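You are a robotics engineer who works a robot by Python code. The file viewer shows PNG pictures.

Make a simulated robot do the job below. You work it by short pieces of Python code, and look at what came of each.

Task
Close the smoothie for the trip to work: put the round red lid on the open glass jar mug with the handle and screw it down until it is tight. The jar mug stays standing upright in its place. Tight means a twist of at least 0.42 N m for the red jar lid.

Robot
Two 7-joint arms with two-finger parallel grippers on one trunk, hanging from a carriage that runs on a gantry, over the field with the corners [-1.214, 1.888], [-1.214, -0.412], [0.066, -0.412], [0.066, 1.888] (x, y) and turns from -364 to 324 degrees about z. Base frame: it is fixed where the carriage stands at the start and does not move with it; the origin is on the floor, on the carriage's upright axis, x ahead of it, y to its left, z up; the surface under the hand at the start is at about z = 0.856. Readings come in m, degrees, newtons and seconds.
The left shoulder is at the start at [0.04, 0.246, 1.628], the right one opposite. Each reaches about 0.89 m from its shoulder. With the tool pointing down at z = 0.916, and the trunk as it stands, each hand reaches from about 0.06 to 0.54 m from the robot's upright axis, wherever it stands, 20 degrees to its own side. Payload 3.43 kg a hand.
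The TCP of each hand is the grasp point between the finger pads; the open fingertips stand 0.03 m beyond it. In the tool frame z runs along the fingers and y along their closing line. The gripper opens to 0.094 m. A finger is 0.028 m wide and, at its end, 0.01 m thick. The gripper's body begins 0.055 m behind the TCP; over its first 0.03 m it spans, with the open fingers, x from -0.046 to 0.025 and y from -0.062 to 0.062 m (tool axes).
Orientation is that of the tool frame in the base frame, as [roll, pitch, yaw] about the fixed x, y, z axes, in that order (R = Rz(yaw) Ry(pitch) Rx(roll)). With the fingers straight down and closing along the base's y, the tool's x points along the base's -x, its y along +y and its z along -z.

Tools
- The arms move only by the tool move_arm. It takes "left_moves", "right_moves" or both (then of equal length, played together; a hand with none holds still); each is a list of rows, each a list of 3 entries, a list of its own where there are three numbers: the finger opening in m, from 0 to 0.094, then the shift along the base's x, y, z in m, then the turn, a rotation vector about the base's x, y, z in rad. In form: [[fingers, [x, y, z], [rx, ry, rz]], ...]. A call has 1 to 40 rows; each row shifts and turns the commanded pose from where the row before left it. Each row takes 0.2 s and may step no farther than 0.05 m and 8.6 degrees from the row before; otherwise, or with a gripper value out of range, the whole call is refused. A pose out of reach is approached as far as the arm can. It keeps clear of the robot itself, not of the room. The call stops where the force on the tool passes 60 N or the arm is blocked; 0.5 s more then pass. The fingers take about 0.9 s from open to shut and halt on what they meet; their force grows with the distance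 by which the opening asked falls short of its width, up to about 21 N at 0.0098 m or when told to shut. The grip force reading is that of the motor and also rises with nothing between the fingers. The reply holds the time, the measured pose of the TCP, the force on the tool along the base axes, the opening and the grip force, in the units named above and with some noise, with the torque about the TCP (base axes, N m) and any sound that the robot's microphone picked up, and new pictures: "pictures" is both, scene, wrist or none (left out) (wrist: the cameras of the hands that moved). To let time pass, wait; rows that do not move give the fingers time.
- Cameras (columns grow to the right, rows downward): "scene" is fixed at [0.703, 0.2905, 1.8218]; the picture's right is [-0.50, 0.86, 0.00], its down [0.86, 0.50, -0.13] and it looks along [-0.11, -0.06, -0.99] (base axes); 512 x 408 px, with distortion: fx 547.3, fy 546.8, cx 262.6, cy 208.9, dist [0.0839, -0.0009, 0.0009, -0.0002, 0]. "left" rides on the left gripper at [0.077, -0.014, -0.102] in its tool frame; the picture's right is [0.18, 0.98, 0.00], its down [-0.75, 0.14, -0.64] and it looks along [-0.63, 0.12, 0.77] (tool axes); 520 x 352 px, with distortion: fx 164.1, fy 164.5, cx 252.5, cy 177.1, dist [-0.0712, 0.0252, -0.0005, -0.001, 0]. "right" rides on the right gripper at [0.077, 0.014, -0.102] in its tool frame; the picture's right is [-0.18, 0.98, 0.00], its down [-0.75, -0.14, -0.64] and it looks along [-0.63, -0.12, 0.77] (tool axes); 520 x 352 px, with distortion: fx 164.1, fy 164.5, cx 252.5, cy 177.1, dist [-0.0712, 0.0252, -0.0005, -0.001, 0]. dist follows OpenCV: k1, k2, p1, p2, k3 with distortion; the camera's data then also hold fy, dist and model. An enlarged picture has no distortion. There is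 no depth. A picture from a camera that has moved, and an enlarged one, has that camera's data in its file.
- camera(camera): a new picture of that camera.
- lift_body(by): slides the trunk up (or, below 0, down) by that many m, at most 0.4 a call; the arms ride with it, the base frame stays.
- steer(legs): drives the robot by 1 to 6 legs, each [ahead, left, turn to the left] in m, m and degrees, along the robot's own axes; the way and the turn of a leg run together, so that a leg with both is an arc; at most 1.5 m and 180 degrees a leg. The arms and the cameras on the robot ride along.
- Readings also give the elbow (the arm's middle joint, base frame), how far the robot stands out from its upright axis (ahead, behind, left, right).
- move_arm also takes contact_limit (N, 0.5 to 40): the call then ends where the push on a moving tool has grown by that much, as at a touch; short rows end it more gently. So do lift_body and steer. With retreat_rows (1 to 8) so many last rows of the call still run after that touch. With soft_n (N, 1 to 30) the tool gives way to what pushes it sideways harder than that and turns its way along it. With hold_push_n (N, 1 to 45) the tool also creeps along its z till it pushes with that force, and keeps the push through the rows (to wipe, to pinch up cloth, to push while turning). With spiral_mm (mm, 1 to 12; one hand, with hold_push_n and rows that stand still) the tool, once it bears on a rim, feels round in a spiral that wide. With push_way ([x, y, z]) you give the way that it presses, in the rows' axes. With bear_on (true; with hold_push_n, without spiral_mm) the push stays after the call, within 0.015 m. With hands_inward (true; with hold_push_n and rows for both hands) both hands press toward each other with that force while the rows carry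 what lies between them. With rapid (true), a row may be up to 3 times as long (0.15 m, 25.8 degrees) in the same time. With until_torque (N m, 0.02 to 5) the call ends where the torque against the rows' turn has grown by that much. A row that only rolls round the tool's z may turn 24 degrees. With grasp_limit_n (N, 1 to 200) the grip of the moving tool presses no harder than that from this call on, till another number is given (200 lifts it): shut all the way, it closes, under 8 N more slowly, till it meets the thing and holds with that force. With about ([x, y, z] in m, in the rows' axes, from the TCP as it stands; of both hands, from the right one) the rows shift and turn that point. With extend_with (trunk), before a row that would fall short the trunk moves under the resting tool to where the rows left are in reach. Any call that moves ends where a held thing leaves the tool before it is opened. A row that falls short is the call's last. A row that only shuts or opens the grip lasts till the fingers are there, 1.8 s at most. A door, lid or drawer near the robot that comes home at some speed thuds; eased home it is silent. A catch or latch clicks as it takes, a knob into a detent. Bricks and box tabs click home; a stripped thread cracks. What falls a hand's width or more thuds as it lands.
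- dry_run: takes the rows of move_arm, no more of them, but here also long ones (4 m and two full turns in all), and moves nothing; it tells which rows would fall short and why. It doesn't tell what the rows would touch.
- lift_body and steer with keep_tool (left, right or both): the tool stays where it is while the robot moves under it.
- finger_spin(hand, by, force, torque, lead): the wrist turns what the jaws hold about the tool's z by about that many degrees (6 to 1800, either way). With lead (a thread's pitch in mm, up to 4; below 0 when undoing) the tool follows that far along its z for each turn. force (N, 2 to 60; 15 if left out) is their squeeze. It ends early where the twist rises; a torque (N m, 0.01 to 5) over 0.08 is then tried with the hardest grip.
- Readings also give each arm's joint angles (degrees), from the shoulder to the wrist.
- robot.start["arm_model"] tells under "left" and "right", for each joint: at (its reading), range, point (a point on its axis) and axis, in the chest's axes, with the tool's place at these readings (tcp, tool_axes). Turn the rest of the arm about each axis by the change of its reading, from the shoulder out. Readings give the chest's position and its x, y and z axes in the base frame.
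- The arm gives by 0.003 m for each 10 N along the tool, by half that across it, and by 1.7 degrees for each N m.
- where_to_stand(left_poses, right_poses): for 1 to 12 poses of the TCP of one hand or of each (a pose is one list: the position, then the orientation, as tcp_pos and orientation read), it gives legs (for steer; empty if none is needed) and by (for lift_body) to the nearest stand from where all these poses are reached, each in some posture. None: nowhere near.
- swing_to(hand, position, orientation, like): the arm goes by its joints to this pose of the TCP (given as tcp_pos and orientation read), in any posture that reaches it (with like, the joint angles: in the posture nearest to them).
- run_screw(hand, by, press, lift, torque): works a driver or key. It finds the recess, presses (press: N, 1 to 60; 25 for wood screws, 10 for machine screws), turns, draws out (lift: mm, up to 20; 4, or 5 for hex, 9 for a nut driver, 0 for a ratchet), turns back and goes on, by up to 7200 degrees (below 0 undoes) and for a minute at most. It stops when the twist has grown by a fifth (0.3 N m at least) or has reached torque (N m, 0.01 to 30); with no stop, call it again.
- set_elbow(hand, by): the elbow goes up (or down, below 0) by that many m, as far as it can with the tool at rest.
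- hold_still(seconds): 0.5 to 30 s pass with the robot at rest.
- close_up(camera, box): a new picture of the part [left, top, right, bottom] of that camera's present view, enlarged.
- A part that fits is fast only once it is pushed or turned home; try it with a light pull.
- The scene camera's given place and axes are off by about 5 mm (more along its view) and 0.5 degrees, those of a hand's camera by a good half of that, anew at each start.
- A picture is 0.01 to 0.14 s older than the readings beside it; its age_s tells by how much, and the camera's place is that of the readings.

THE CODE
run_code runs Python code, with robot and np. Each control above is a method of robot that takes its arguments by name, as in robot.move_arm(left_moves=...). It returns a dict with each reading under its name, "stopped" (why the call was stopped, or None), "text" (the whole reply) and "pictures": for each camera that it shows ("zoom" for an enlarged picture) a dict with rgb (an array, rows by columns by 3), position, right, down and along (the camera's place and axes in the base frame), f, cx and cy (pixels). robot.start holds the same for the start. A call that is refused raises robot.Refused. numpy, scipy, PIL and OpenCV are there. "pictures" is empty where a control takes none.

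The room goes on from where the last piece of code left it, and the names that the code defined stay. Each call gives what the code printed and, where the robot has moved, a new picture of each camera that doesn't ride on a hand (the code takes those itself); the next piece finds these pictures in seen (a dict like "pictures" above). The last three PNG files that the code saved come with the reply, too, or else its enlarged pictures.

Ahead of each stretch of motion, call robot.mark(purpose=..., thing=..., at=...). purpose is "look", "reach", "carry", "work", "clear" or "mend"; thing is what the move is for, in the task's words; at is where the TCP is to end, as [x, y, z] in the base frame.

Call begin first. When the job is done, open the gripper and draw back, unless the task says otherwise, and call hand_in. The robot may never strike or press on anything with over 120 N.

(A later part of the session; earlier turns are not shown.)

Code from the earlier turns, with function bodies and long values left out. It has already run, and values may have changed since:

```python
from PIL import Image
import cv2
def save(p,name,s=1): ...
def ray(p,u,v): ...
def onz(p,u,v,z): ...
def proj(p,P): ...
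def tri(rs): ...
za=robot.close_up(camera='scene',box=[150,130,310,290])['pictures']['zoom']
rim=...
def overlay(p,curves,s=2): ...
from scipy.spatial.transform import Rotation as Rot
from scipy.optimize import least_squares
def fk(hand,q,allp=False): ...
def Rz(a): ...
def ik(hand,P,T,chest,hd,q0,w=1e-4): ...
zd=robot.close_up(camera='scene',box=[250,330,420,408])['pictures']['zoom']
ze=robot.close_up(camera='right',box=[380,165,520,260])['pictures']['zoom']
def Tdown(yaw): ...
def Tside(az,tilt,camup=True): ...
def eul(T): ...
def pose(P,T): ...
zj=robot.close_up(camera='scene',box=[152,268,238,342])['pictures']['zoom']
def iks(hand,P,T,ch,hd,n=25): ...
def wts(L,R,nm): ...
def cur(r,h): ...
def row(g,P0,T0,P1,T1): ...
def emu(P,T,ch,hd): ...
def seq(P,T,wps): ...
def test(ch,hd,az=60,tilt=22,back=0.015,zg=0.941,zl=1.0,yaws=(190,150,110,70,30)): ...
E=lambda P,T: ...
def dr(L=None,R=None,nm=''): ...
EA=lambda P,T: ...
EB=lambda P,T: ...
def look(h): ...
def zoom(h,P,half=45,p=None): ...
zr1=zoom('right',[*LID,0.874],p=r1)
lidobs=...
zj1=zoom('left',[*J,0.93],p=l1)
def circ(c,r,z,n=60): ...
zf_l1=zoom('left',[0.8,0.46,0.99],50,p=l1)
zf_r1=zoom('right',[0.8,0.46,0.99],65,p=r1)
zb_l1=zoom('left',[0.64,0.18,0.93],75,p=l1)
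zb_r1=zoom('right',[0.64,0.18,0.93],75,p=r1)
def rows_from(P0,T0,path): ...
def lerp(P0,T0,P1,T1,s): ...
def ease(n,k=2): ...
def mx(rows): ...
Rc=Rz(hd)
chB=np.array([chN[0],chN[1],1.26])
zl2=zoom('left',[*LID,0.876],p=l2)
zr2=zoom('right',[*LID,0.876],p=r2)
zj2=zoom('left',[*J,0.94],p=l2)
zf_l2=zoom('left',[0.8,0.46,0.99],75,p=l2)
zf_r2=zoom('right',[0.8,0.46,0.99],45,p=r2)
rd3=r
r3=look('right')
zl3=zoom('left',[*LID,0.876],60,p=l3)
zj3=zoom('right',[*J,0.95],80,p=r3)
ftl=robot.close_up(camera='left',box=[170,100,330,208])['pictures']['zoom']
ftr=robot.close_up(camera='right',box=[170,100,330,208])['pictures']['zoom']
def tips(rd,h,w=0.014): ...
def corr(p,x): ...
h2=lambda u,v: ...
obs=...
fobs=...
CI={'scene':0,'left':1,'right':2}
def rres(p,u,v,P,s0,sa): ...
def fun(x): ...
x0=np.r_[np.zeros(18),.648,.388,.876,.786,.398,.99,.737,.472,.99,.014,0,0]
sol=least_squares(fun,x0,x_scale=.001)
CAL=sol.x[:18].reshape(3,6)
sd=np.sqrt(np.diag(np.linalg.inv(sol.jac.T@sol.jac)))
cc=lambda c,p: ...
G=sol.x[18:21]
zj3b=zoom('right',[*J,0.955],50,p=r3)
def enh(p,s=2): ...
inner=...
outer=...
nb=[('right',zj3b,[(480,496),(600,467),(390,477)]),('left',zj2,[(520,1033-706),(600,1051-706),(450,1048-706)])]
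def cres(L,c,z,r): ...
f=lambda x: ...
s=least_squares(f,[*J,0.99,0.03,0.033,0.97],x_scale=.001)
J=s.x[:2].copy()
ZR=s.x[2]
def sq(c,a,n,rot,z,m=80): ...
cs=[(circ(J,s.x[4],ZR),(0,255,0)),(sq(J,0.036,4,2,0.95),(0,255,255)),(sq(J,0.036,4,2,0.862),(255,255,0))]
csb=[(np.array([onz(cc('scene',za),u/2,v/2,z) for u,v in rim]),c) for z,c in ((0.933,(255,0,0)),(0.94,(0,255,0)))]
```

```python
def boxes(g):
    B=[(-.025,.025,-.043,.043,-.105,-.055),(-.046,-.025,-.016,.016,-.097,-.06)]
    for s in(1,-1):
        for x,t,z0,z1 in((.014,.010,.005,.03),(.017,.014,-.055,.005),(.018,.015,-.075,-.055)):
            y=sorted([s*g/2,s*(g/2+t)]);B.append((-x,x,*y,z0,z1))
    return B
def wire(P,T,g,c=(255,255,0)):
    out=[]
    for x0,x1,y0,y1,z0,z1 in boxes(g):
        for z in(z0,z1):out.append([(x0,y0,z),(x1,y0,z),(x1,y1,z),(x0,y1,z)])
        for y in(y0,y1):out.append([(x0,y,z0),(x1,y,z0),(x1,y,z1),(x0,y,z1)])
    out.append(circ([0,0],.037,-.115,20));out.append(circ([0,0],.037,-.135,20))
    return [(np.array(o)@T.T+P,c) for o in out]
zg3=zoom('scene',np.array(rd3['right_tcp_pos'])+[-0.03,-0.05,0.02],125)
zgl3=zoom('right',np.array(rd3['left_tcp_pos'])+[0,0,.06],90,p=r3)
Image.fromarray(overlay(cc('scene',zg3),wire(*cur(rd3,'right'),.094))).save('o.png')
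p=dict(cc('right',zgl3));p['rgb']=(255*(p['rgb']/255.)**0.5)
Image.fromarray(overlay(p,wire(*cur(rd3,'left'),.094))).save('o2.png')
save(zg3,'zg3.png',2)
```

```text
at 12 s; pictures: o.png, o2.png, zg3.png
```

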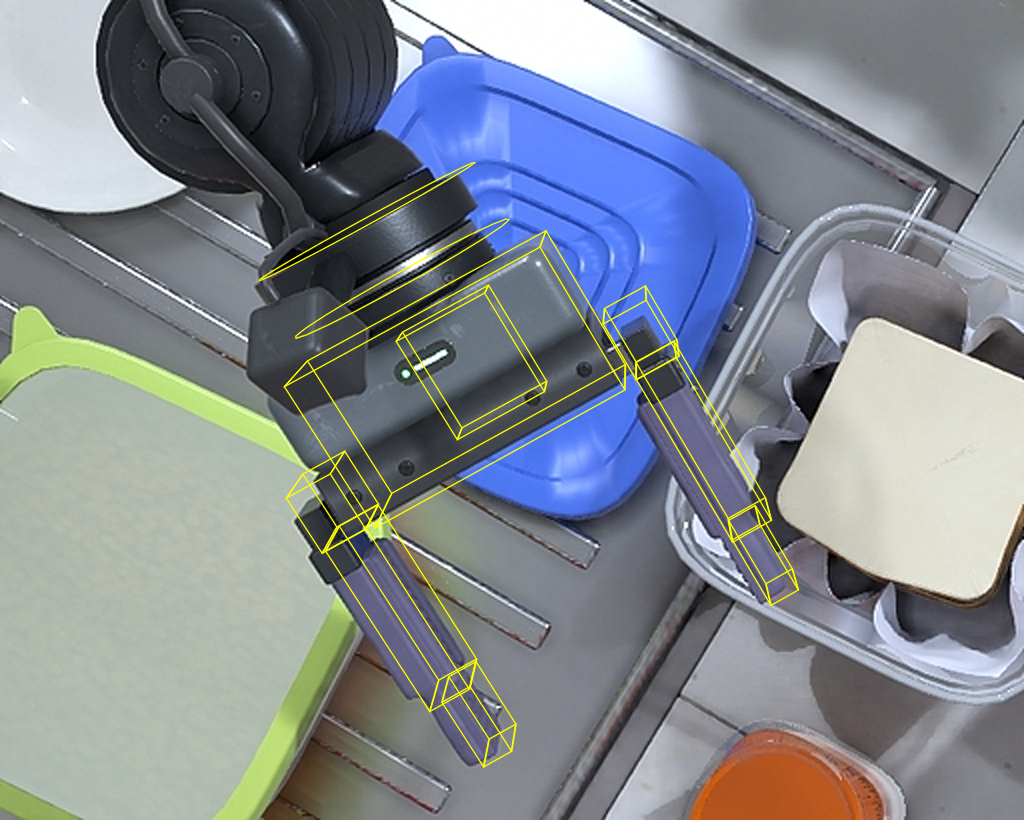

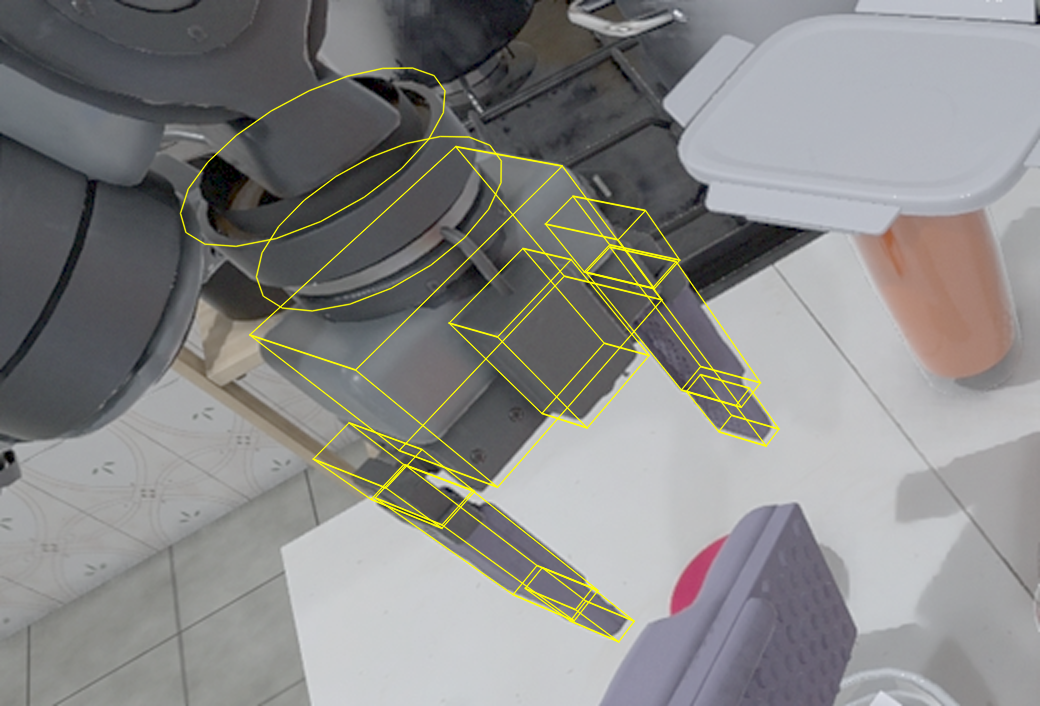

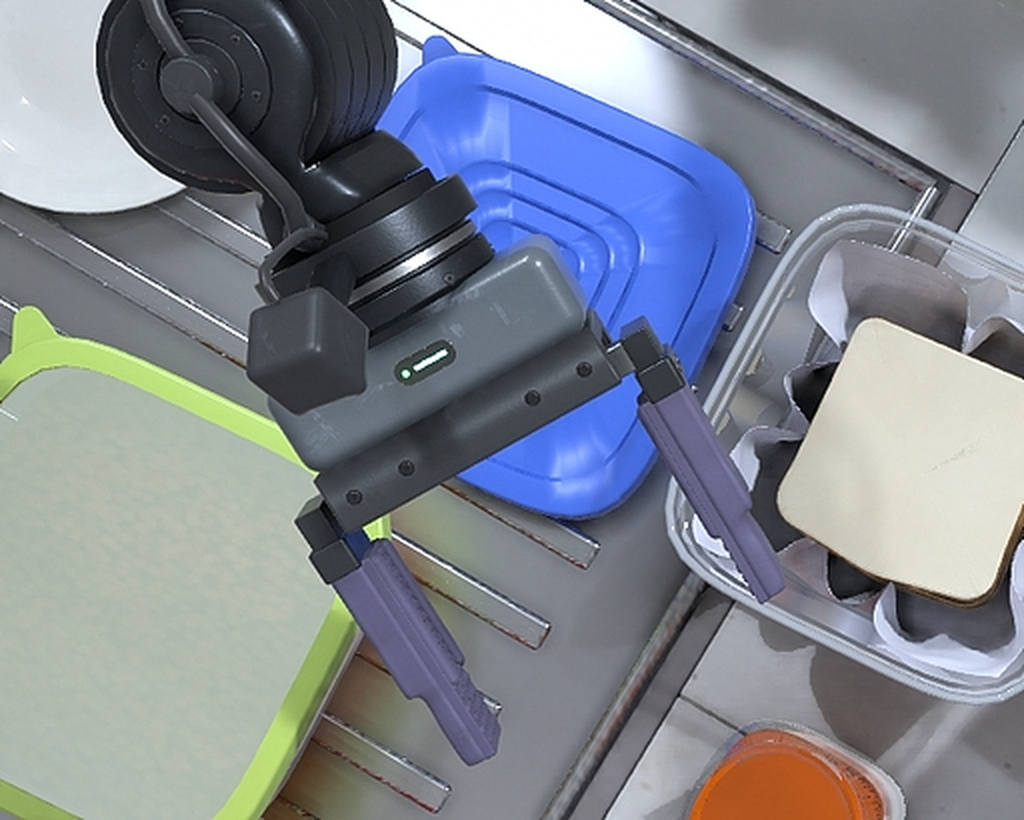

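```python
def cres2(L,C,c,z,r):
    return [np.linalg.norm(onz(corr(p,C[CI[cn]]),*h2(u,v),z)[:2]-c)-r for cn,p,pts in L for u,v in pts]
def fun2(x):
    C=x[:18].reshape(3,6);y=x[30:]
    return np.r_[fun(x[:30]),np.array(cres2(inner,C,y[:2],y[2],y[3])+cres2(outer,C,y[:2],y[2],y[4])+cres2(nb,C,y[:2],y[5],y[4]))/0.0015]
sol2=least_squares(fun2,np.r_[sol.x,s.x],x_scale=.001);CAL=sol2.x[:18].reshape(3,6)
print(CAL,sol2.x[18:],sol2.cost,np.round(sol2.fun[-33:]*1.5,1))
J=sol2.x[30:32].copy();ZR=sol2.x[32];G=sol2.x[18:21].copy()
BOX=np.array([onz(cc('scene',za),u/2,v/2,0.943) for u,v in rim]);print(BOX[9:18])
cs=[(circ(J,0.032,ZR),(0,255,0)),(sq(J,0.037,3.5,2,0.95),(0,255,255)),(sq(J,0.037,3.5,2,0.865),(255,255,0)),(BOX,(255,0,0))]
Image.fromarray(np.vstack([overlay(cc('right',zj3),cs),overlay(cc('left',zj2),cs)])).save('o.png')
Image.fromarray(overlay(cc('scene',zj),cs)).save('o2.png')
Image.fromarray(np.vstack([overlay(cc('right',zb_r1),cs),overlay(cc('left',zj1),cs)])).save('o3.png')
```

```text
[[ 0.0014  0.0015  0.0029  0.0056 -0.0022  0.0015]
 [ 0.0017  0.0011  0.003   0.0025 -0.0067 -0.0025]
 [ 0.0012 -0.0012  0.0034  0.0041  0.0016  0.0004]] [ 0.6473  0.387   0.8769  0.7831  0.3956  0.99    0.7345  0.4699  0.9896
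  0.0136  0.0001 -0.0006  0.7769  0.2077  0.9894  0.0288  0.0321  0.9694] 23.309679983824658 [ 0.6  0.  -0.8 -0.   0.6  1.3 -1.1  0.1 -0.4  0.7  0.3  0.7 -0.9  0.3
 -0.3 -1.2  0.   0.6  0.1  0.1  1.1  0.   0.6 -0.9 -0.4  0.  -1.4 -0.4
 -0.7  0.9 -0.1  0.4  0.1]
[[0.6797 0.2625 0.943 ]
 [0.6963 0.2506 0.943 ]
 [0.7048 0.2267 0.943 ]
 [0.7092 0.1932 0.943 ]
 [0.7116 0.1582 0.943 ]
 [0.7097 0.1241 0.943 ]
 [0.6956 0.1044 0.943 ]
 [0.6673 0.0963 0.943 ]
 [0.6284 0.0929 0.943 ]]
at 12 s; pictures: o.png, o2.png, o3.png
```

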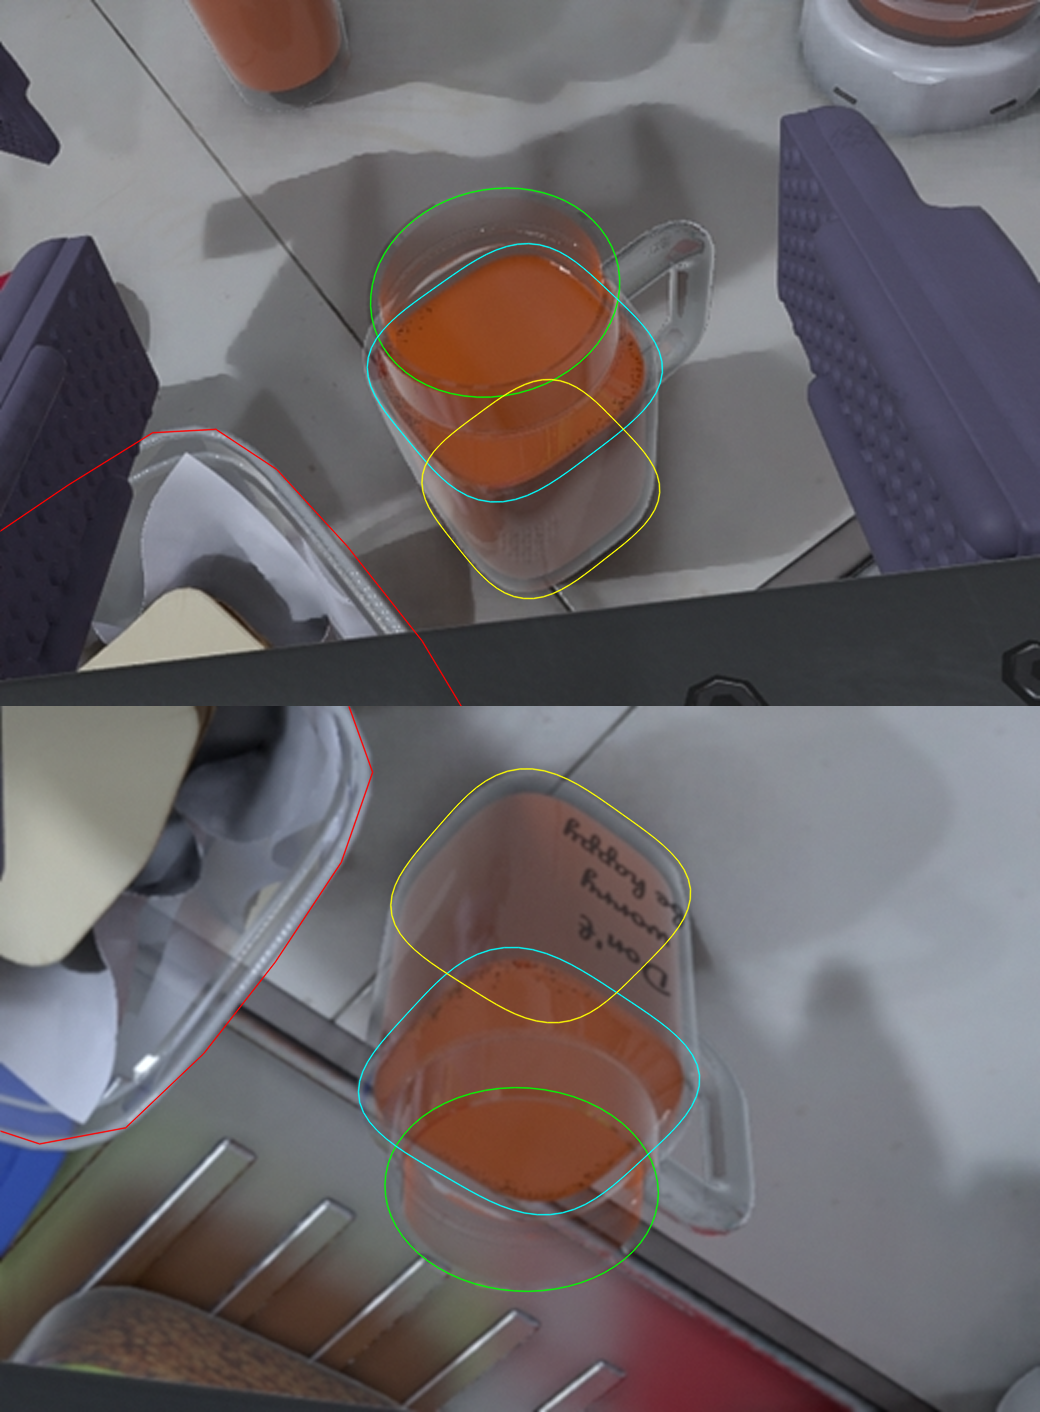

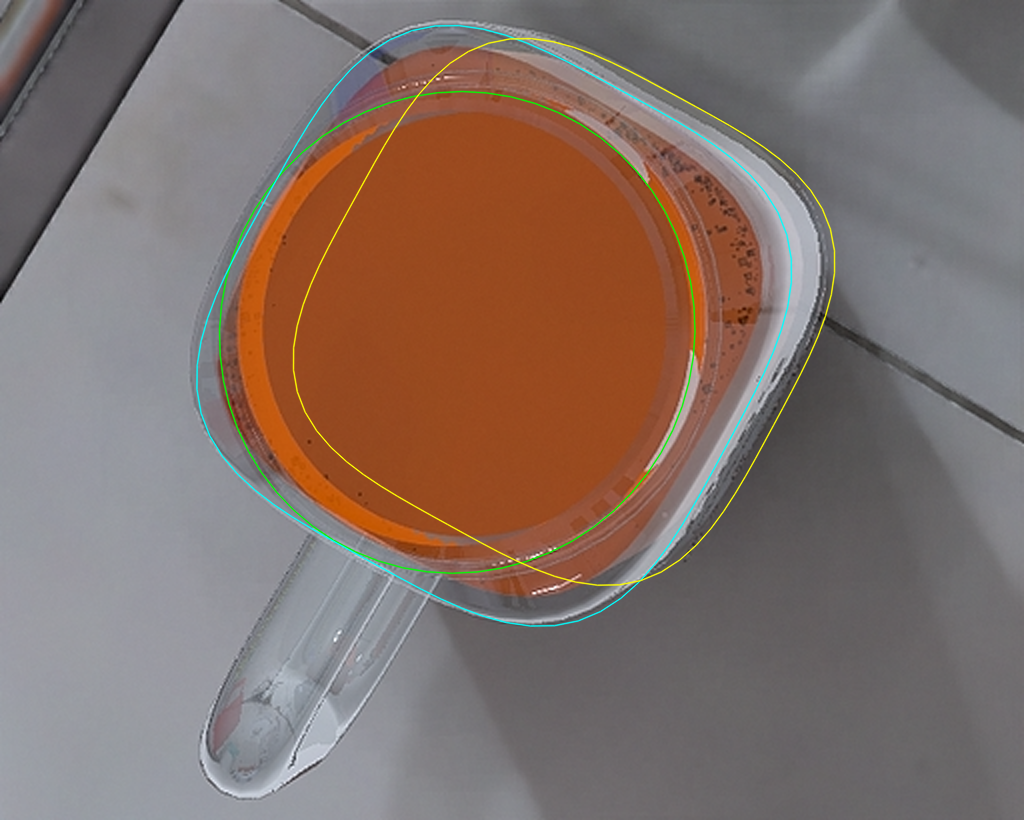

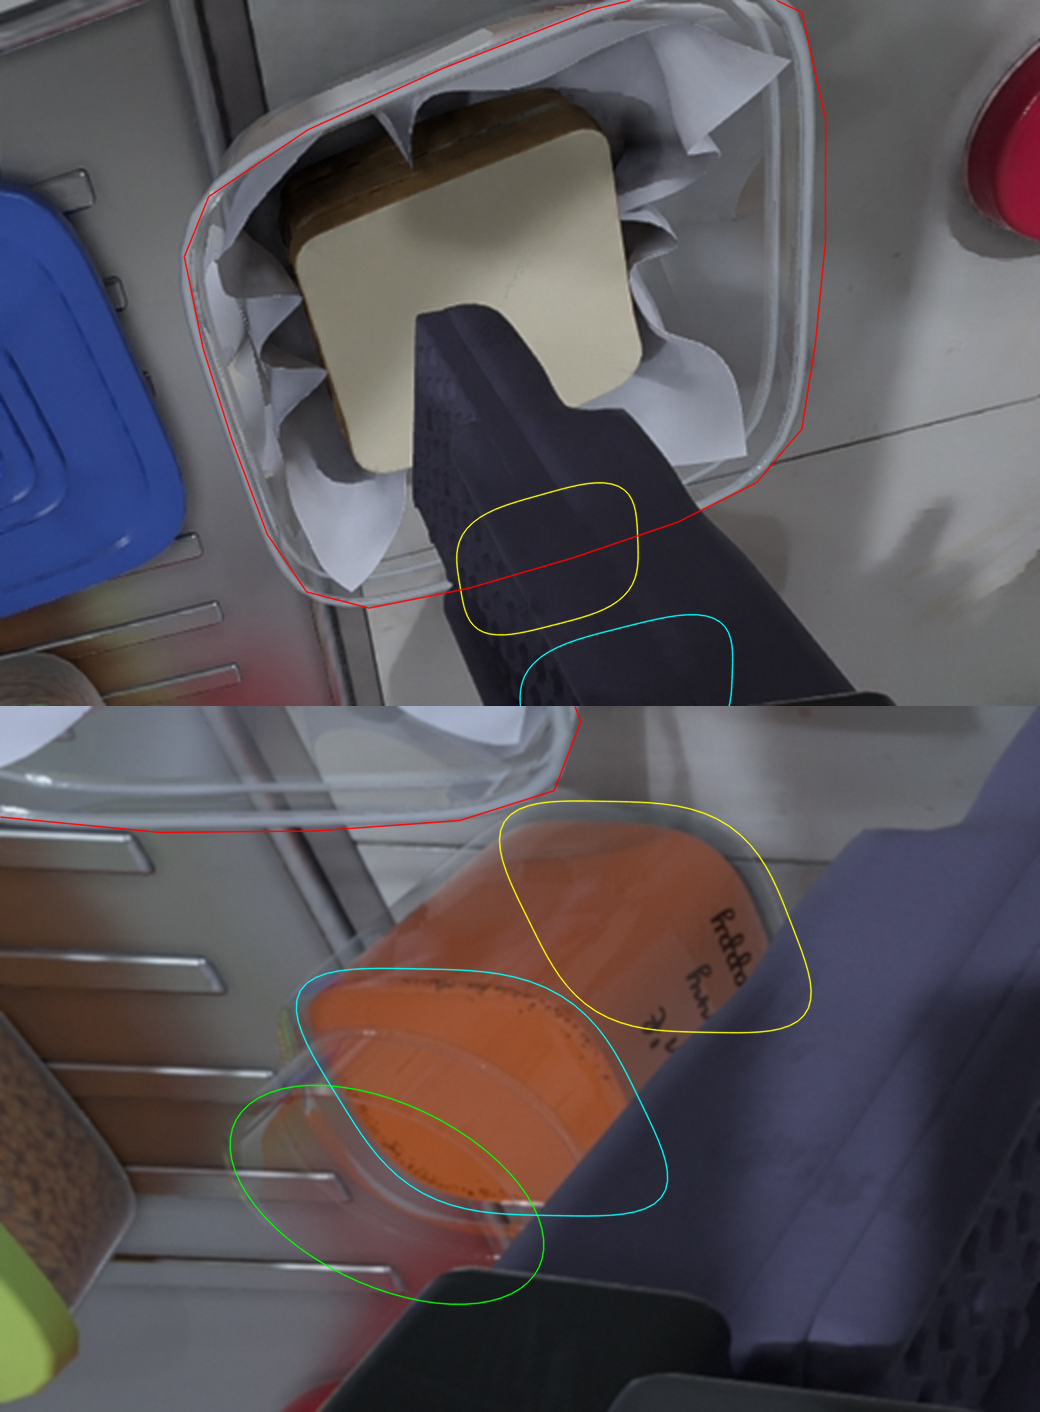

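```python
from scipy.spatial import cKDTree
from matplotlib.path import Path
```

```text
Traceback (most recent call last):
  File "code26", line 3, in <module>
    from matplotlib.path import Path
ModuleNotFoundError: No module named 'matplotlib'
at 12 s; pictures: none, as the robot has not moved
```

```python
from scipy.spatial import cKDTree
def boxpts(b,st=0.003):
    ax=[np.linspace(b[2*i],b[2*i+1],max(2,int(np.ceil((b[2*i+1]-b[2*i])/st))+1)) for i in range(3)]
    g=np.stack(np.meshgrid(*ax,indexing='ij'),-1);m=np.zeros(g.shape[:3],bool);m[[0,-1]]=1;m[:,[0,-1]]=1;m[:,:,[0,-1]]=1
    return g[m]
def handpts(g,h,body=False):
    sy=1 if h=='right' else -1
    B=boxes(g)[:2] if body else boxes(g)
    pts=[boxpts(b) for b in B]
    A=np.array([[-.18*sy,.98,0],[-.75,-.14*sy,-.64],[-.63,-.12*sy,.77]])
    pts.append(boxpts((-.013,.013,-.013,.013,-.024,0.001))@A+[.077,.014*sy,-.102])
    for z in np.arange(-.105,-.15,-.004):pts.append(circ([0,0],.037,z))
    return np.vstack(pts)
poly=BOX[:,:2].astype(np.float32)
gx=np.array([(x,y,0.944) for x in np.arange(.62,.72,.002) for y in np.arange(.08,.27,.002) if cv2.pointPolygonTest(poly,(float(x),float(y)),False)>=0])
edge=np.vstack([np.linspace(BOX[i],BOX[(i+1)%20],15) for i in range(20)])
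tb=cKDTree(np.vstack([gx]+[edge*[1,1,0]+[0,0,z] for z in np.arange(.92,.945,.003)]))
LH=np.vstack([handpts(.084,'left')@Tdown(y).T+[*J,1.007] for y in range(-10,121,10)]);tl=cKDTree(LH)
th_=cKDTree(boxpts((.812,.854,.199,.218,.885,.957),.002))
tj=cKDTree(np.vstack([sq(J,.037,3.5,2,z) for z in np.arange(.86,.96,.003)]+[circ(J,.036,z) for z in np.arange(.972,1.03,.003)]))
HR=handpts(.094,'right');HRc=handpts(.084,'right');HB=handpts(.094,'right',True)
for az in (52,57,62):
  a=np.array([np.cos(np.radians(az)),np.sin(np.radians(az))]);nrm=np.array([a[1],-a[0]]);o=sq([0,0],.037,3.5,2,0,720)[:,:2];i=np.argmax(o@nrm)
  print('az',az,'width',2*o[i]@nrm,'contact along',o[i]@a)
  for tilt in (18,22,26):
    for back in (0.015,0.02):
      for z in (0.945,0.95):
        T=Tside(az,tilt);P=np.array([*J,z])-back*T[:,2];W=HR@T.T+P
        print(tilt,back,z,'box %.1f left %.1f handle %.1f jar %.1f reach %.3f'%(tb.query(W)[0].min()*1e3,tl.query(W)[0].min()*1e3,th_.query(HRc@T.T+P)[0].min()*1e3,tj.query(HB@T.T+P)[0].min()*1e3,np.linalg.norm(P-.19*T[:,2]-chB-Rc@[.04,-.2462,0])))
```

```text
az 52 width 0.0856538519067891 contact along -0.0022444640827366594
18 0.015 0.945 box 0.2 left 4.8 handle 2.6 jar 22.9 reach 0.657
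18 0.015 0.95 box 0.3 left 1.1 handle 3.0 jar 22.9 reach 0.656
18 0.02 0.945 box 0.2 left 4.9 handle 6.3 jar 27.6 reach 0.653
18 0.02 0.95 box 0.1 left 1.1 handle 6.9 jar 27.6 reach 0.651
22 0.015 0.945 box 0.4 left 2.4 handle 2.1 jar 19.6 reach 0.656
22 0.015 0.95 box 0.6 left 0.5 handle 2.1 jar 19.6 reach 0.654
22 0.02 0.945 box 0.2 left 2.5 handle 5.8 jar 24.2 reach 0.652
22 0.02 0.95 box 0.3 left 0.4 handle 6.2 jar 24.2 reach 0.650
26 0.015 0.945 box 0.4 left 0.6 handle 1.7 jar 16.0 reach 0.656
26 0.015 0.95 box 0.8 left 0.5 handle 1.9 jar 16.0 reach 0.654
26 0.02 0.945 box 0.2 left 1.2 handle 5.3 jar 20.5 reach 0.652
26 0.02 0.95 box 0.8 left 0.2 handle 5.4 jar 20.5 reach 0.650
az 57 width 0.08507156314178757 contact along -0.004470690793436668
18 0.015 0.945 box 0.1 left 4.8 handle 0.7 jar 22.9 reach 0.668
18 0.015 0.95 box 0.4 left 1.3 handle 0.7 jar 22.9 reach 0.666
18 0.02 0.945 box 0.3 left 4.9 handle 2.6 jar 27.7 reach 0.664
18 0.02 0.95 box 0.3 left 0.9 handle 3.4 jar 27.7 reach 0.662
22 0.015 0.945 box 0.6 left 2.3 handle 0.6 jar 19.6 reach 0.666
22 0.015 0.95 box 0.7 left 0.7 handle 0.4 jar 19.6 reach 0.664
22 0.02 0.945 box 0.4 left 2.4 handle 2.1 jar 24.2 reach 0.662
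22 0.02 0.95 box 0.7 left 0.7 handle 2.9 jar 24.2 reach 0.660
26 0.015 0.945 box 0.4 left 0.5 handle 0.6 jar 16.0 reach 0.665
26 0.015 0.95 box 1.8 left 0.5 handle 0.5 jar 16.1 reach 0.664
26 0.02 0.945 box 0.4 left 1.1 handle 1.5 jar 20.5 reach 0.662
26 0.02 0.95 box 2.1 left 0.3 handle 1.9 jar 20.5 reach 0.660
az 62 width 0.08411688410521752 contact along -0.006661402805424415
18 0.015 0.945 box 0.3 left 4.8 handle 0.1 jar 22.9 reach 0.679
18 0.015 0.95 box 0.4 left 1.1 handle 0.2 jar 22.9 reach 0.677
18 0.02 0.945 box 0.4 left 4.9 handle 0.6 jar 27.6 reach 0.675
18 0.02 0.95 box 0.1 left 1.1 handle 0.4 jar 27.6 reach 0.674
22 0.015 0.945 box 0.7 left 2.3 handle 0.2 jar 19.6 reach 0.677
22 0.015 0.95 box 1.0 left 0.5 handle 0.5 jar 19.6 reach 0.675
22 0.02 0.945 box 0.2 left 2.5 handle 0.2 jar 24.2 reach 0.673
22 0.02 0.95 box 1.5 left 0.4 handle 0.7 jar 24.2 reach 0.672
26 0.015 0.945 box 0.9 left 0.6 handle 0.5 jar 16.0 reach 0.676
26 0.015 0.95 box 2.6 left 0.5 handle 0.3 jar 16.0 reach 0.674
26 0.02 0.945 box 0.4 left 0.8 handle 0.5 jar 20.5 reach 0.673
26 0.02 0.95 box 2.8 left 0.2 handle 0.3 jar 20.5 reach 0.671
at 12 s; pictures: none, as the robot has not moved
```

```python
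def line_rows(P0,T0,P1,T1,g0,g1,n,k=1):
    return rows_from(P0,T0,[(g0+(g1-g0)*s,*lerp(P0,T0,P1,T1,s)) for s in ease(n,k)])
PL,TL=cur(rd3,'left')
tgt=np.array([G[0],G[1],0.8925])
robot.mark(purpose='reach',thing='round red lid',at=[float(v) for v in tgt])
r=robot.move_arm(left_moves=line_rows(PL,TL,tgt,Tdown(120),.094,.086,6,2));print(r['text']);rd4=r
l4=look('left');zl4=zoom('left',G,80,p=l4)
cs=[(circ(G,0.036,0.858),(0,255,0)),(circ(G,0.036,G[2]-0.002),(255,255,0)),(circ(G,0.0045,G[2]),(255,255,0))]
Image.fromarray(overlay(cc('left',zl4),cs+[(t,(0,255,255)) for t in tips(rd4,'left')])).save('o.png')
P,T=cur(rd4,'left');print(T.T@(G-P))
```

```text
t: 14.1
left_tcp_pos: [0.6472, 0.387, 0.8911]
left_orientation: [-179.7, -0.2, 119.9]
left_force: [0.7, 0.5, -0.3]
left_moment: [0.0, 0.0, 0.03]
left_grip_width: 0.0849
left_gripper_force: 0.0
left_joint angles: [21.5, 3.9, 1.5, 75.1, 22.8, -97.8, -78.1]
left_elbow: [0.2895, 0.3877, 1.0672]
right_tcp_pos: [0.7305, 0.1274, 1.0999]
right_orientation: [179.6, -67.9, 60.4]
right_force: [-0.2, 0.0, -1.0]
right_moment: [-0.03, 0.02, 0.0]
right_grip_width: 0.0941
right_gripper_force: 0.1
right_joint angles: [75.7, 20.8, -97.4, 69.3, -9.1, 14.4, -105.3]
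right_elbow: [0.3755, -0.2388, 1.2883]
left joints allow a turn about the tool's z of: [180.0, -300.0]
trunk travel left (down, up): [-0.525, 0.256]
robot x, y, heading: [0.0631, 0.1432, -7.7]
stands out: [0.729, 0.094, 0.394, 0.413]
chest position: [0.0635, 0.1428, 1.3723]
chest axes: [[0.9914, -0.1309, 0.0], [0.1309, 0.9914, 0.0], [0.0, 0.0, 1.0]]
[-0.      0.0002  0.0142]
at 14 s; pictures: scene, o.png
```

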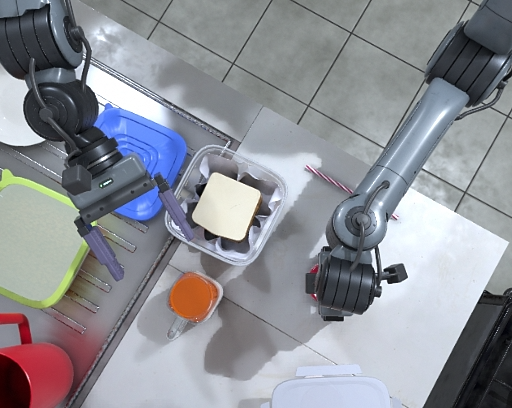

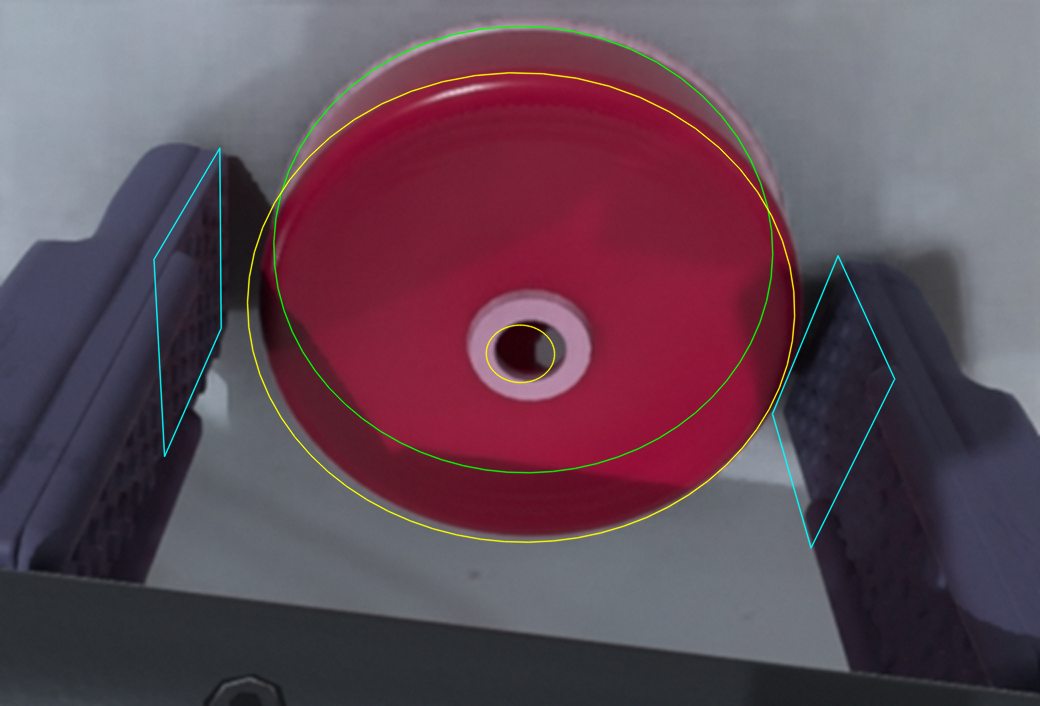

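```python
r=robot.move_arm(left_moves=[[0.0,[0,0,0],[0,0,0]]]);print(r['text'][:330]);rd5=r
l5=look('left');zl5=zoom('left',G,80,p=l5)
P,T=cur(rd5,'left')
cs=[(circ(P,0.036,0.858),(0,255,0)),(circ(P,0.036,G[2]-0.002),(255,255,0)),(circ(P,0.0045,G[2]),(255,255,0))]
Image.fromarray(overlay(cc('left',zl5),cs+[(t,(0,255,255)) for t in tips(rd5,'left')])).save('o.png')
# finger width profile, from the earlier picture of the left fingers
P,T=cur(rd3,'left')
cs=[(np.array([P+T@np.array([x,y,z]) for x,z in ((w,0.0294),(-w,0.0294),(-w,-.05),(w,-.05))]),(255,255,0)) for y,w in((.047,.014),(-.061,.014))]
p=dict(cc('right',zgl3));p['rgb']=(255*(p['rgb']/255.)**0.5)
Image.fromarray(overlay(p,cs,4)[400:1350,600:1650]).save('o2.png')
zfr=robot.close_up(camera='right',box=[280,120,400,220])['pictures']['zoom']
P,T=cur(rd5,'right')
cs=[(np.array([P+T@np.array([x,y,z]) for x,z in ((w,0.0294),(-w,0.0294),(-w,-.05),(w,-.05))]),c) for y,w,c in((.047,.014,(255,255,0)),(.047,.017,(0,255,0)),(.061,.014,(255,0,0)))]
Image.fromarray(overlay(cc('right',zfr),cs,2)).save('o3.png')
```

```text
t: 15.0
left_tcp_pos: [0.6476, 0.3869, 0.8915]
left_orientation: [-180.0, -0.3, 119.8]
left_force: [0.0, 0.9, -0.1]
left_mean force: [-0.03, 0.01, 0.19]
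left_moment: [0.03, 0.02, -0.04]
left_grip_width: 0.0742
left_gripper_force: 20.7
left_joint angles: [21.5, 4.0, 1.4, 75.3, 22.8, -97.7, -78.0]
left_elbow: [0.2888, 0.3877, 1.06
at 15 s; pictures: scene, o.png, o2.png, o3.png
```

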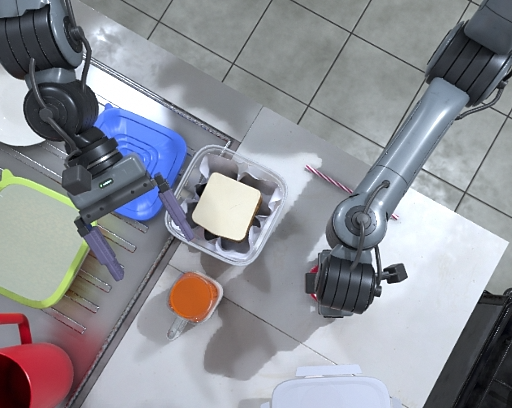

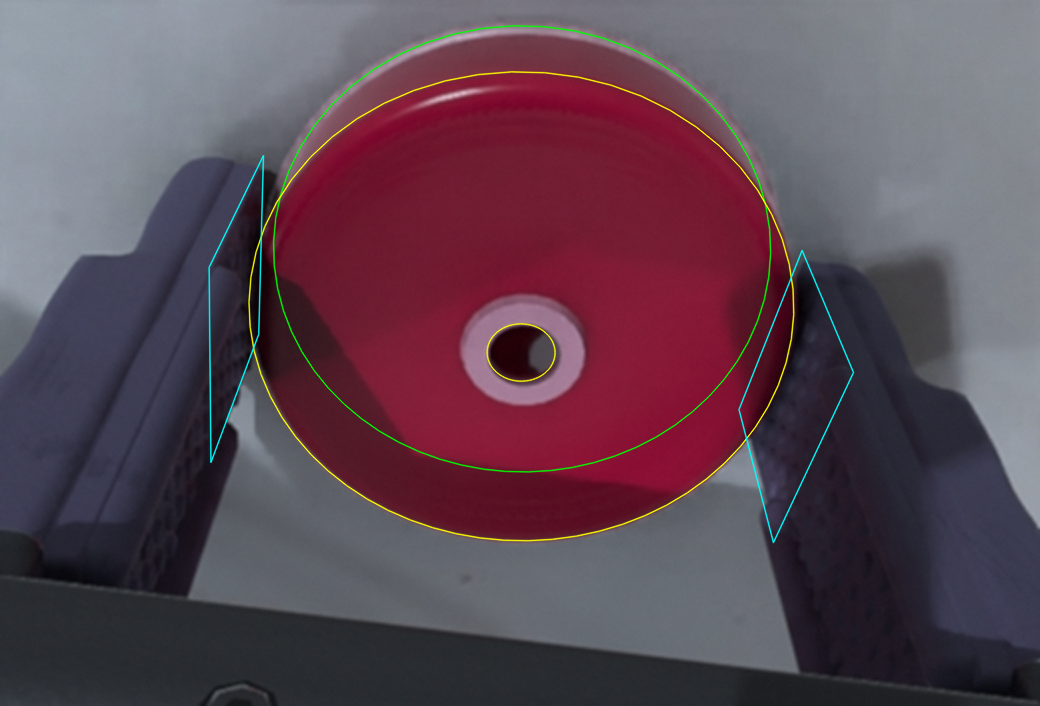

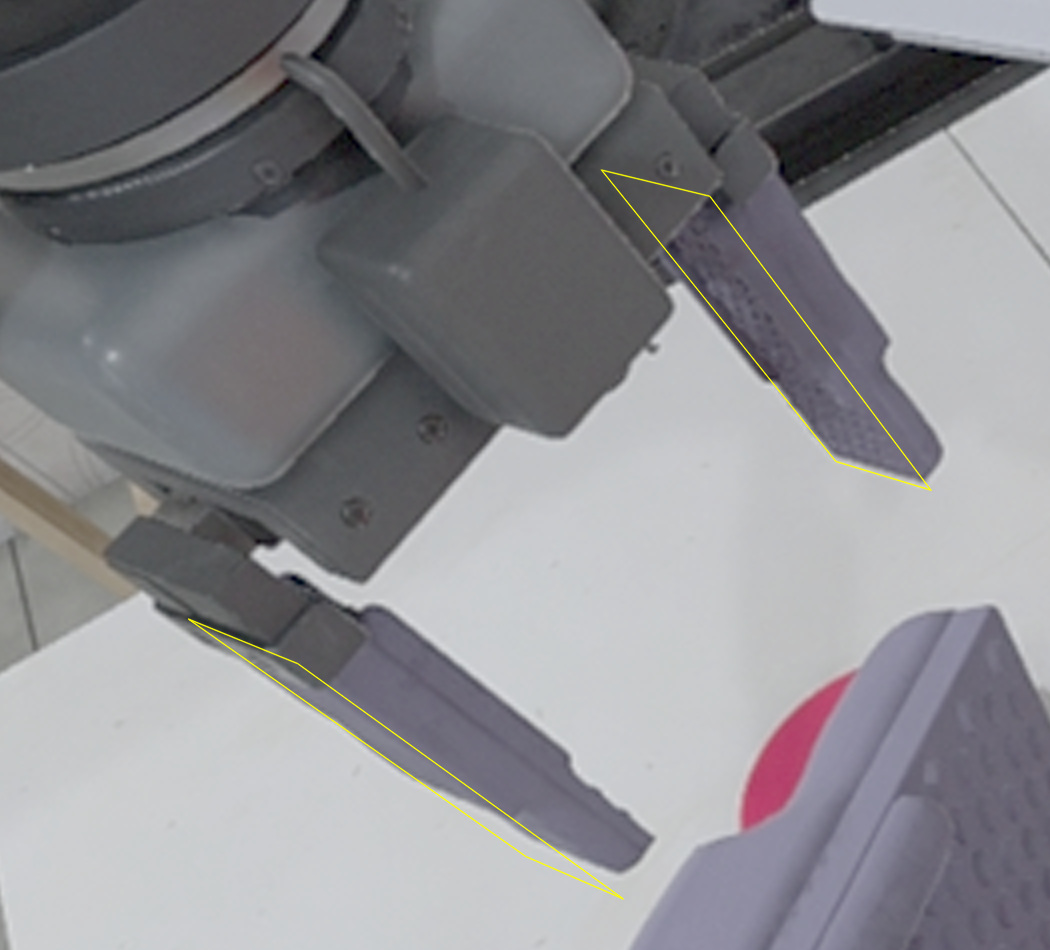

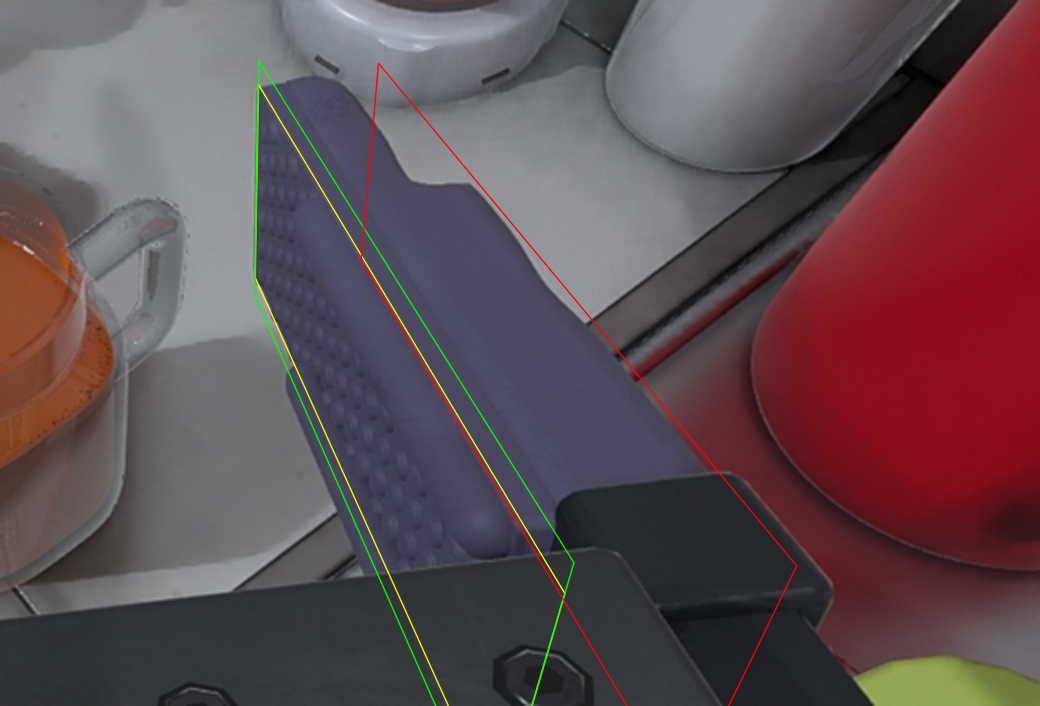

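```python
def boxes(g):
    B=[(-.024,.025,-.043,.043,-.105,-.055),(-.046,-.025,-.016,.016,-.097,-.06)]
    for s in(1,-1):
        for x,t,z0,z1 in((.014,.009,.005,.0297),(.014,.013,-.043,.005),(.0155,.015,-.067,-.043)):
            y=sorted([s*g/2,s*(g/2+t)]);B.append((-x,x,*y,z0,z1))
    return B
zrim=lambda y:0.9455-(y-0.10)*0.04
top=np.vstack([gx,edge]);top[:,2]=zrim(top[:,1])
tb=cKDTree(np.vstack([top]+[np.c_[edge[:,:2],zrim(edge[:,1])-d] for d in np.arange(.002,.03,.002)]))
LH=np.vstack([handpts(.084,'left')@Tdown(y).T+[*J,1.008] for y in range(-10,121,10)]);tl=cKDTree(LH)
HR=handpts(.093,'right');HRc=handpts(.085,'right');HB=handpts(.094,'right',True)
chB=np.array([0.0635,0.1428,1.24])
for az in (55,58,61,64):
  for tilt in (22,26,29):
    for back in (0.024,):
      for z in (0.944,0.947):
        T=Tside(az,tilt);P=np.array([*J,z])-back*T[:,2];W=HR@T.T+P
        db=tb.query(W)[0];dl=tl.query(HRc@T.T+P)[0]
        print(az,tilt,back,z,'box %.1f left %.1f handle %.1f jar %.1f reach %.3f'%(db.min()*1e3,dl.min()*1e3,th_.query(HRc@T.T+P)[0].min()*1e3,tj.query(HB@T.T+P)[0].min()*1e3,np.linalg.norm(P-.19*T[:,2]-chB-Rc@[.04,-.2462,0])),np.round(HR[db.argmin()],3),np.round(HRc[dl.argmin()],3))
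```

```text
55 22 0.024 0.944 box 0.5 left 5.6 handle 7.0 jar 27.9 reach 0.648 [-0.046 -0.007 -0.094] [ 0.014  0.042 -0.019]
55 22 0.024 0.947 box 0.6 left 3.0 handle 7.1 jar 27.9 reach 0.647 [-0.04  -0.016 -0.069] [ 0.014  0.042 -0.019]
55 26 0.024 0.944 box 0.7 left 2.8 handle 6.5 jar 24.1 reach 0.648 [-0.046 -0.013 -0.071] [ 0.014  0.042 -0.022]
55 26 0.024 0.947 box 0.8 left 1.3 handle 6.4 jar 24.1 reach 0.647 [-0.046 -0.016 -0.063] [ 0.014  0.042 -0.019]
55 29 0.024 0.944 box 1.1 left 1.5 handle 6.0 jar 21.0 reach 0.649 [-0.046 -0.016 -0.06 ] [ 0.014  0.042 -0.019]
55 29 0.024 0.947 box 3.6 left 1.0 handle 6.1 jar 21.0 reach 0.648 [-0.046 -0.013 -0.06 ] [ 0.014 -0.042 -0.016]
58 22 0.024 0.944 box 0.3 left 5.7 handle 4.9 jar 27.9 reach 0.655 [-0.04  -0.016 -0.077] [ 0.014  0.042 -0.022]
58 22 0.024 0.947 box 0.4 left 3.3 handle 5.0 jar 27.9 reach 0.654 [-0.046 -0.016 -0.066] [ 0.014 -0.042 -0.016]
58 26 0.024 0.944 box 0.7 left 2.9 handle 4.4 jar 24.1 reach 0.655 [-0.046 -0.016 -0.066] [ 0.014 -0.042 -0.019]
58 26 0.024 0.947 box 1.0 left 0.6 handle 4.4 jar 24.1 reach 0.654 [-0.046 -0.016 -0.066] [ 0.014 -0.042 -0.019]
58 29 0.024 0.944 box 2.2 left 1.3 handle 3.9 jar 21.0 reach 0.655 [-0.046 -0.016 -0.063] [ 0.014  0.042 -0.019]
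58 29 0.024 0.947 box 4.3 left 0.6 handle 3.9 jar 21.0 reach 0.654 [-0.046 -0.016 -0.06 ] [ 0.014  0.042 -0.016]
61 22 0.024 0.944 box 1.9 left 5.8 handle 2.8 jar 27.9 reach 0.662 [-0.014 -0.06  -0.007] [ 0.014  0.042 -0.019]
61 22 0.024 0.947 box 2.3 left 3.4 handle 2.9 jar 27.9 reach 0.661 [-0.046 -0.016 -0.071] [ 0.014  0.042 -0.016]
61 26 0.024 0.944 box 2.3 left 3.1 handle 2.3 jar 24.1 reach 0.661 [-0.046 -0.016 -0.071] [ 0.014  0.042 -0.019]
61 26 0.024 0.947 box 3.7 left 1.2 handle 2.1 jar 24.1 reach 0.661 [-0.046 -0.016 -0.071] [ 0.014  0.042 -0.019]
61 29 0.024 0.944 box 5.1 left 1.3 handle 1.7 jar 21.0 reach 0.662 [-0.014 -0.06  -0.004] [ 0.025  0.004 -0.055]
61 29 0.024 0.947 box 7.0 left 0.6 handle 1.7 jar 21.0 reach 0.661 [-0.046 -0.016 -0.063] [ 0.014  0.042 -0.016]
64 22 0.024 0.944 box 1.5 left 5.5 handle 0.5 jar 27.9 reach 0.669 [-0.014 -0.06  -0.007] [ 0.014 -0.042 -0.022]
64 22 0.024 0.947 box 3.9 left 2.9 handle 1.0 jar 27.9 reach 0.668 [-0.014 -0.06  -0.004] [ 0.014  0.042 -0.019]
64 26 0.024 0.944 box 3.2 left 2.8 handle 0.9 jar 24.1 reach 0.669 [-0.014 -0.06  -0.004] [ 0.014  0.042 -0.022]
64 26 0.024 0.947 box 5.5 left 1.2 handle 0.2 jar 24.1 reach 0.668 [-0.014 -0.06  -0.001] [ 0.014 -0.042 -0.016]
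64 29 0.024 0.944 box 4.5 left 1.2 handle 0.6 jar 21.0 reach 0.669 [-0.014 -0.06  -0.001] [ 0.025  0.001 -0.055]
64 29 0.024 0.947 box 6.7 left 0.5 handle 0.7 jar 21.0 reach 0.668 [-0.014 -0.06   0.002] [ 0.014  0.042 -0.016]
at 15 s; pictures: none, as the robot has not moved
```

```python
PL,TL=cur(rd5,'left');TL=Tdown(119.9)
B=[PL,PL+[0,0,0.11],np.array([0.70,0.32,1.06]),np.array([*J,1.046])]
bez=lambda B,s:(1-s)**3*B[0]+3*s*(1-s)**2*B[1]+3*s*s*(1-s)*B[2]+s**3*B[3]
RL=rows_from(PL,TL,[(0.0,bez(B,s),TL) for s in ease(13,2)]);print(mx(RL));print(np.array([bez(B,s) for s in ease(13,2)]))
d=robot.dry_run(left_moves=RL);print(d['text'])
if d['text'].startswith('every'):
    robot.mark(purpose='carry',thing='round red lid',at=[float(J[0]),float(J[1]),1.046])
    r=robot.move_arm(left_moves=RL);print(r['text']);rd6=r
    l6=look('left');r6=look('right')
    Image.fromarray(np.vstack([l6['rgb'],r6['rgb']])).resize((1040,1408),Image.LANCZOS).save('h.png')
    zj6=zoom('right',[*J,0.99],70,p=r6);zl6=zoom('left',[*J,1.02],80,p=l6)
    P,T=cur(rd6,'left')
    cs=[(circ(J,0.032,ZR),(0,255,0)),(circ([0,0],0.036,0.0167)@T.T+P,(255,255,0)),(circ([0,0],0.036,0.0335)@T.T+P,(0,255,255)),(circ([0,0],0.0045,0.0146)@T.T+P,(255,255,0))]
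    Image.fromarray(np.vstack([overlay(cc('right',zj6),cs),overlay(cc('left',zl6),cs)])).save('o.png')
```

```text
(np.float64(0.033162463788120496), np.float64(0.0))
[[0.6477 0.3867 0.9014]
 [0.6489 0.3853 0.9202]
 [0.6526 0.3804 0.9463]
 [0.6587 0.3724 0.9696]
 [0.667  0.3614 0.9901]
 [0.6775 0.3475 1.0076]
 [0.6898 0.3307 1.0221]
 [0.7041 0.3112 1.0335]
 [0.72   0.289  1.0417]
 [0.7376 0.2643 1.0466]
 [0.7566 0.2372 1.048 ]
 [0.77   0.2178 1.0471]
 [0.7769 0.2077 1.046 ]]
every row is in reach
t: 18.0
left_tcp_pos: [0.7754, 0.206, 1.0468]
left_orientation: [-180.0, -0.3, 119.8]
left_force: [0.0, 0.0, -0.2]
left_moment: [0.0, -0.01, 0.03]
left_grip_width: 0.0742
left_gripper_force: 20.6
left_joint angles: [58.3, -7.6, -7.7, 38.5, 18.0, -97.7, -60.1]
left_elbow: [0.4302, 0.2937, 1.2225]
right_tcp_pos: [0.7307, 0.1279, 1.0997]
right_orientation: [179.7, -68.0, 60.5]
right_force: [0.1, -0.6, -0.1]
right_moment: [-0.01, -0.01, 0.02]
right_grip_width: 0.0941
right_gripper_force: 0.1
right_joint angles: [75.7, 20.8, -97.4, 69.3, -9.1, 14.4, -105.3]
right_elbow: [0.372, -0.2358, 1.2838]
left joints allow a turn about the tool's z of: [170.0, -260.0]
trunk travel left (down, up): [-0.525, 0.256]
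robot x, y, heading: [0.0631, 0.1432, -7.7]
stands out: [0.751, 0.094, 0.311, 0.413]
chest position: [0.0636, 0.1428, 1.3723]
chest axes: [[0.9914, -0.1308, 0.0001], [0.1308, 0.9914, -0.0001], [-0.0001, 0.0001, 1.0]]
at 18 s; pictures: scene, h.png, o.png
```

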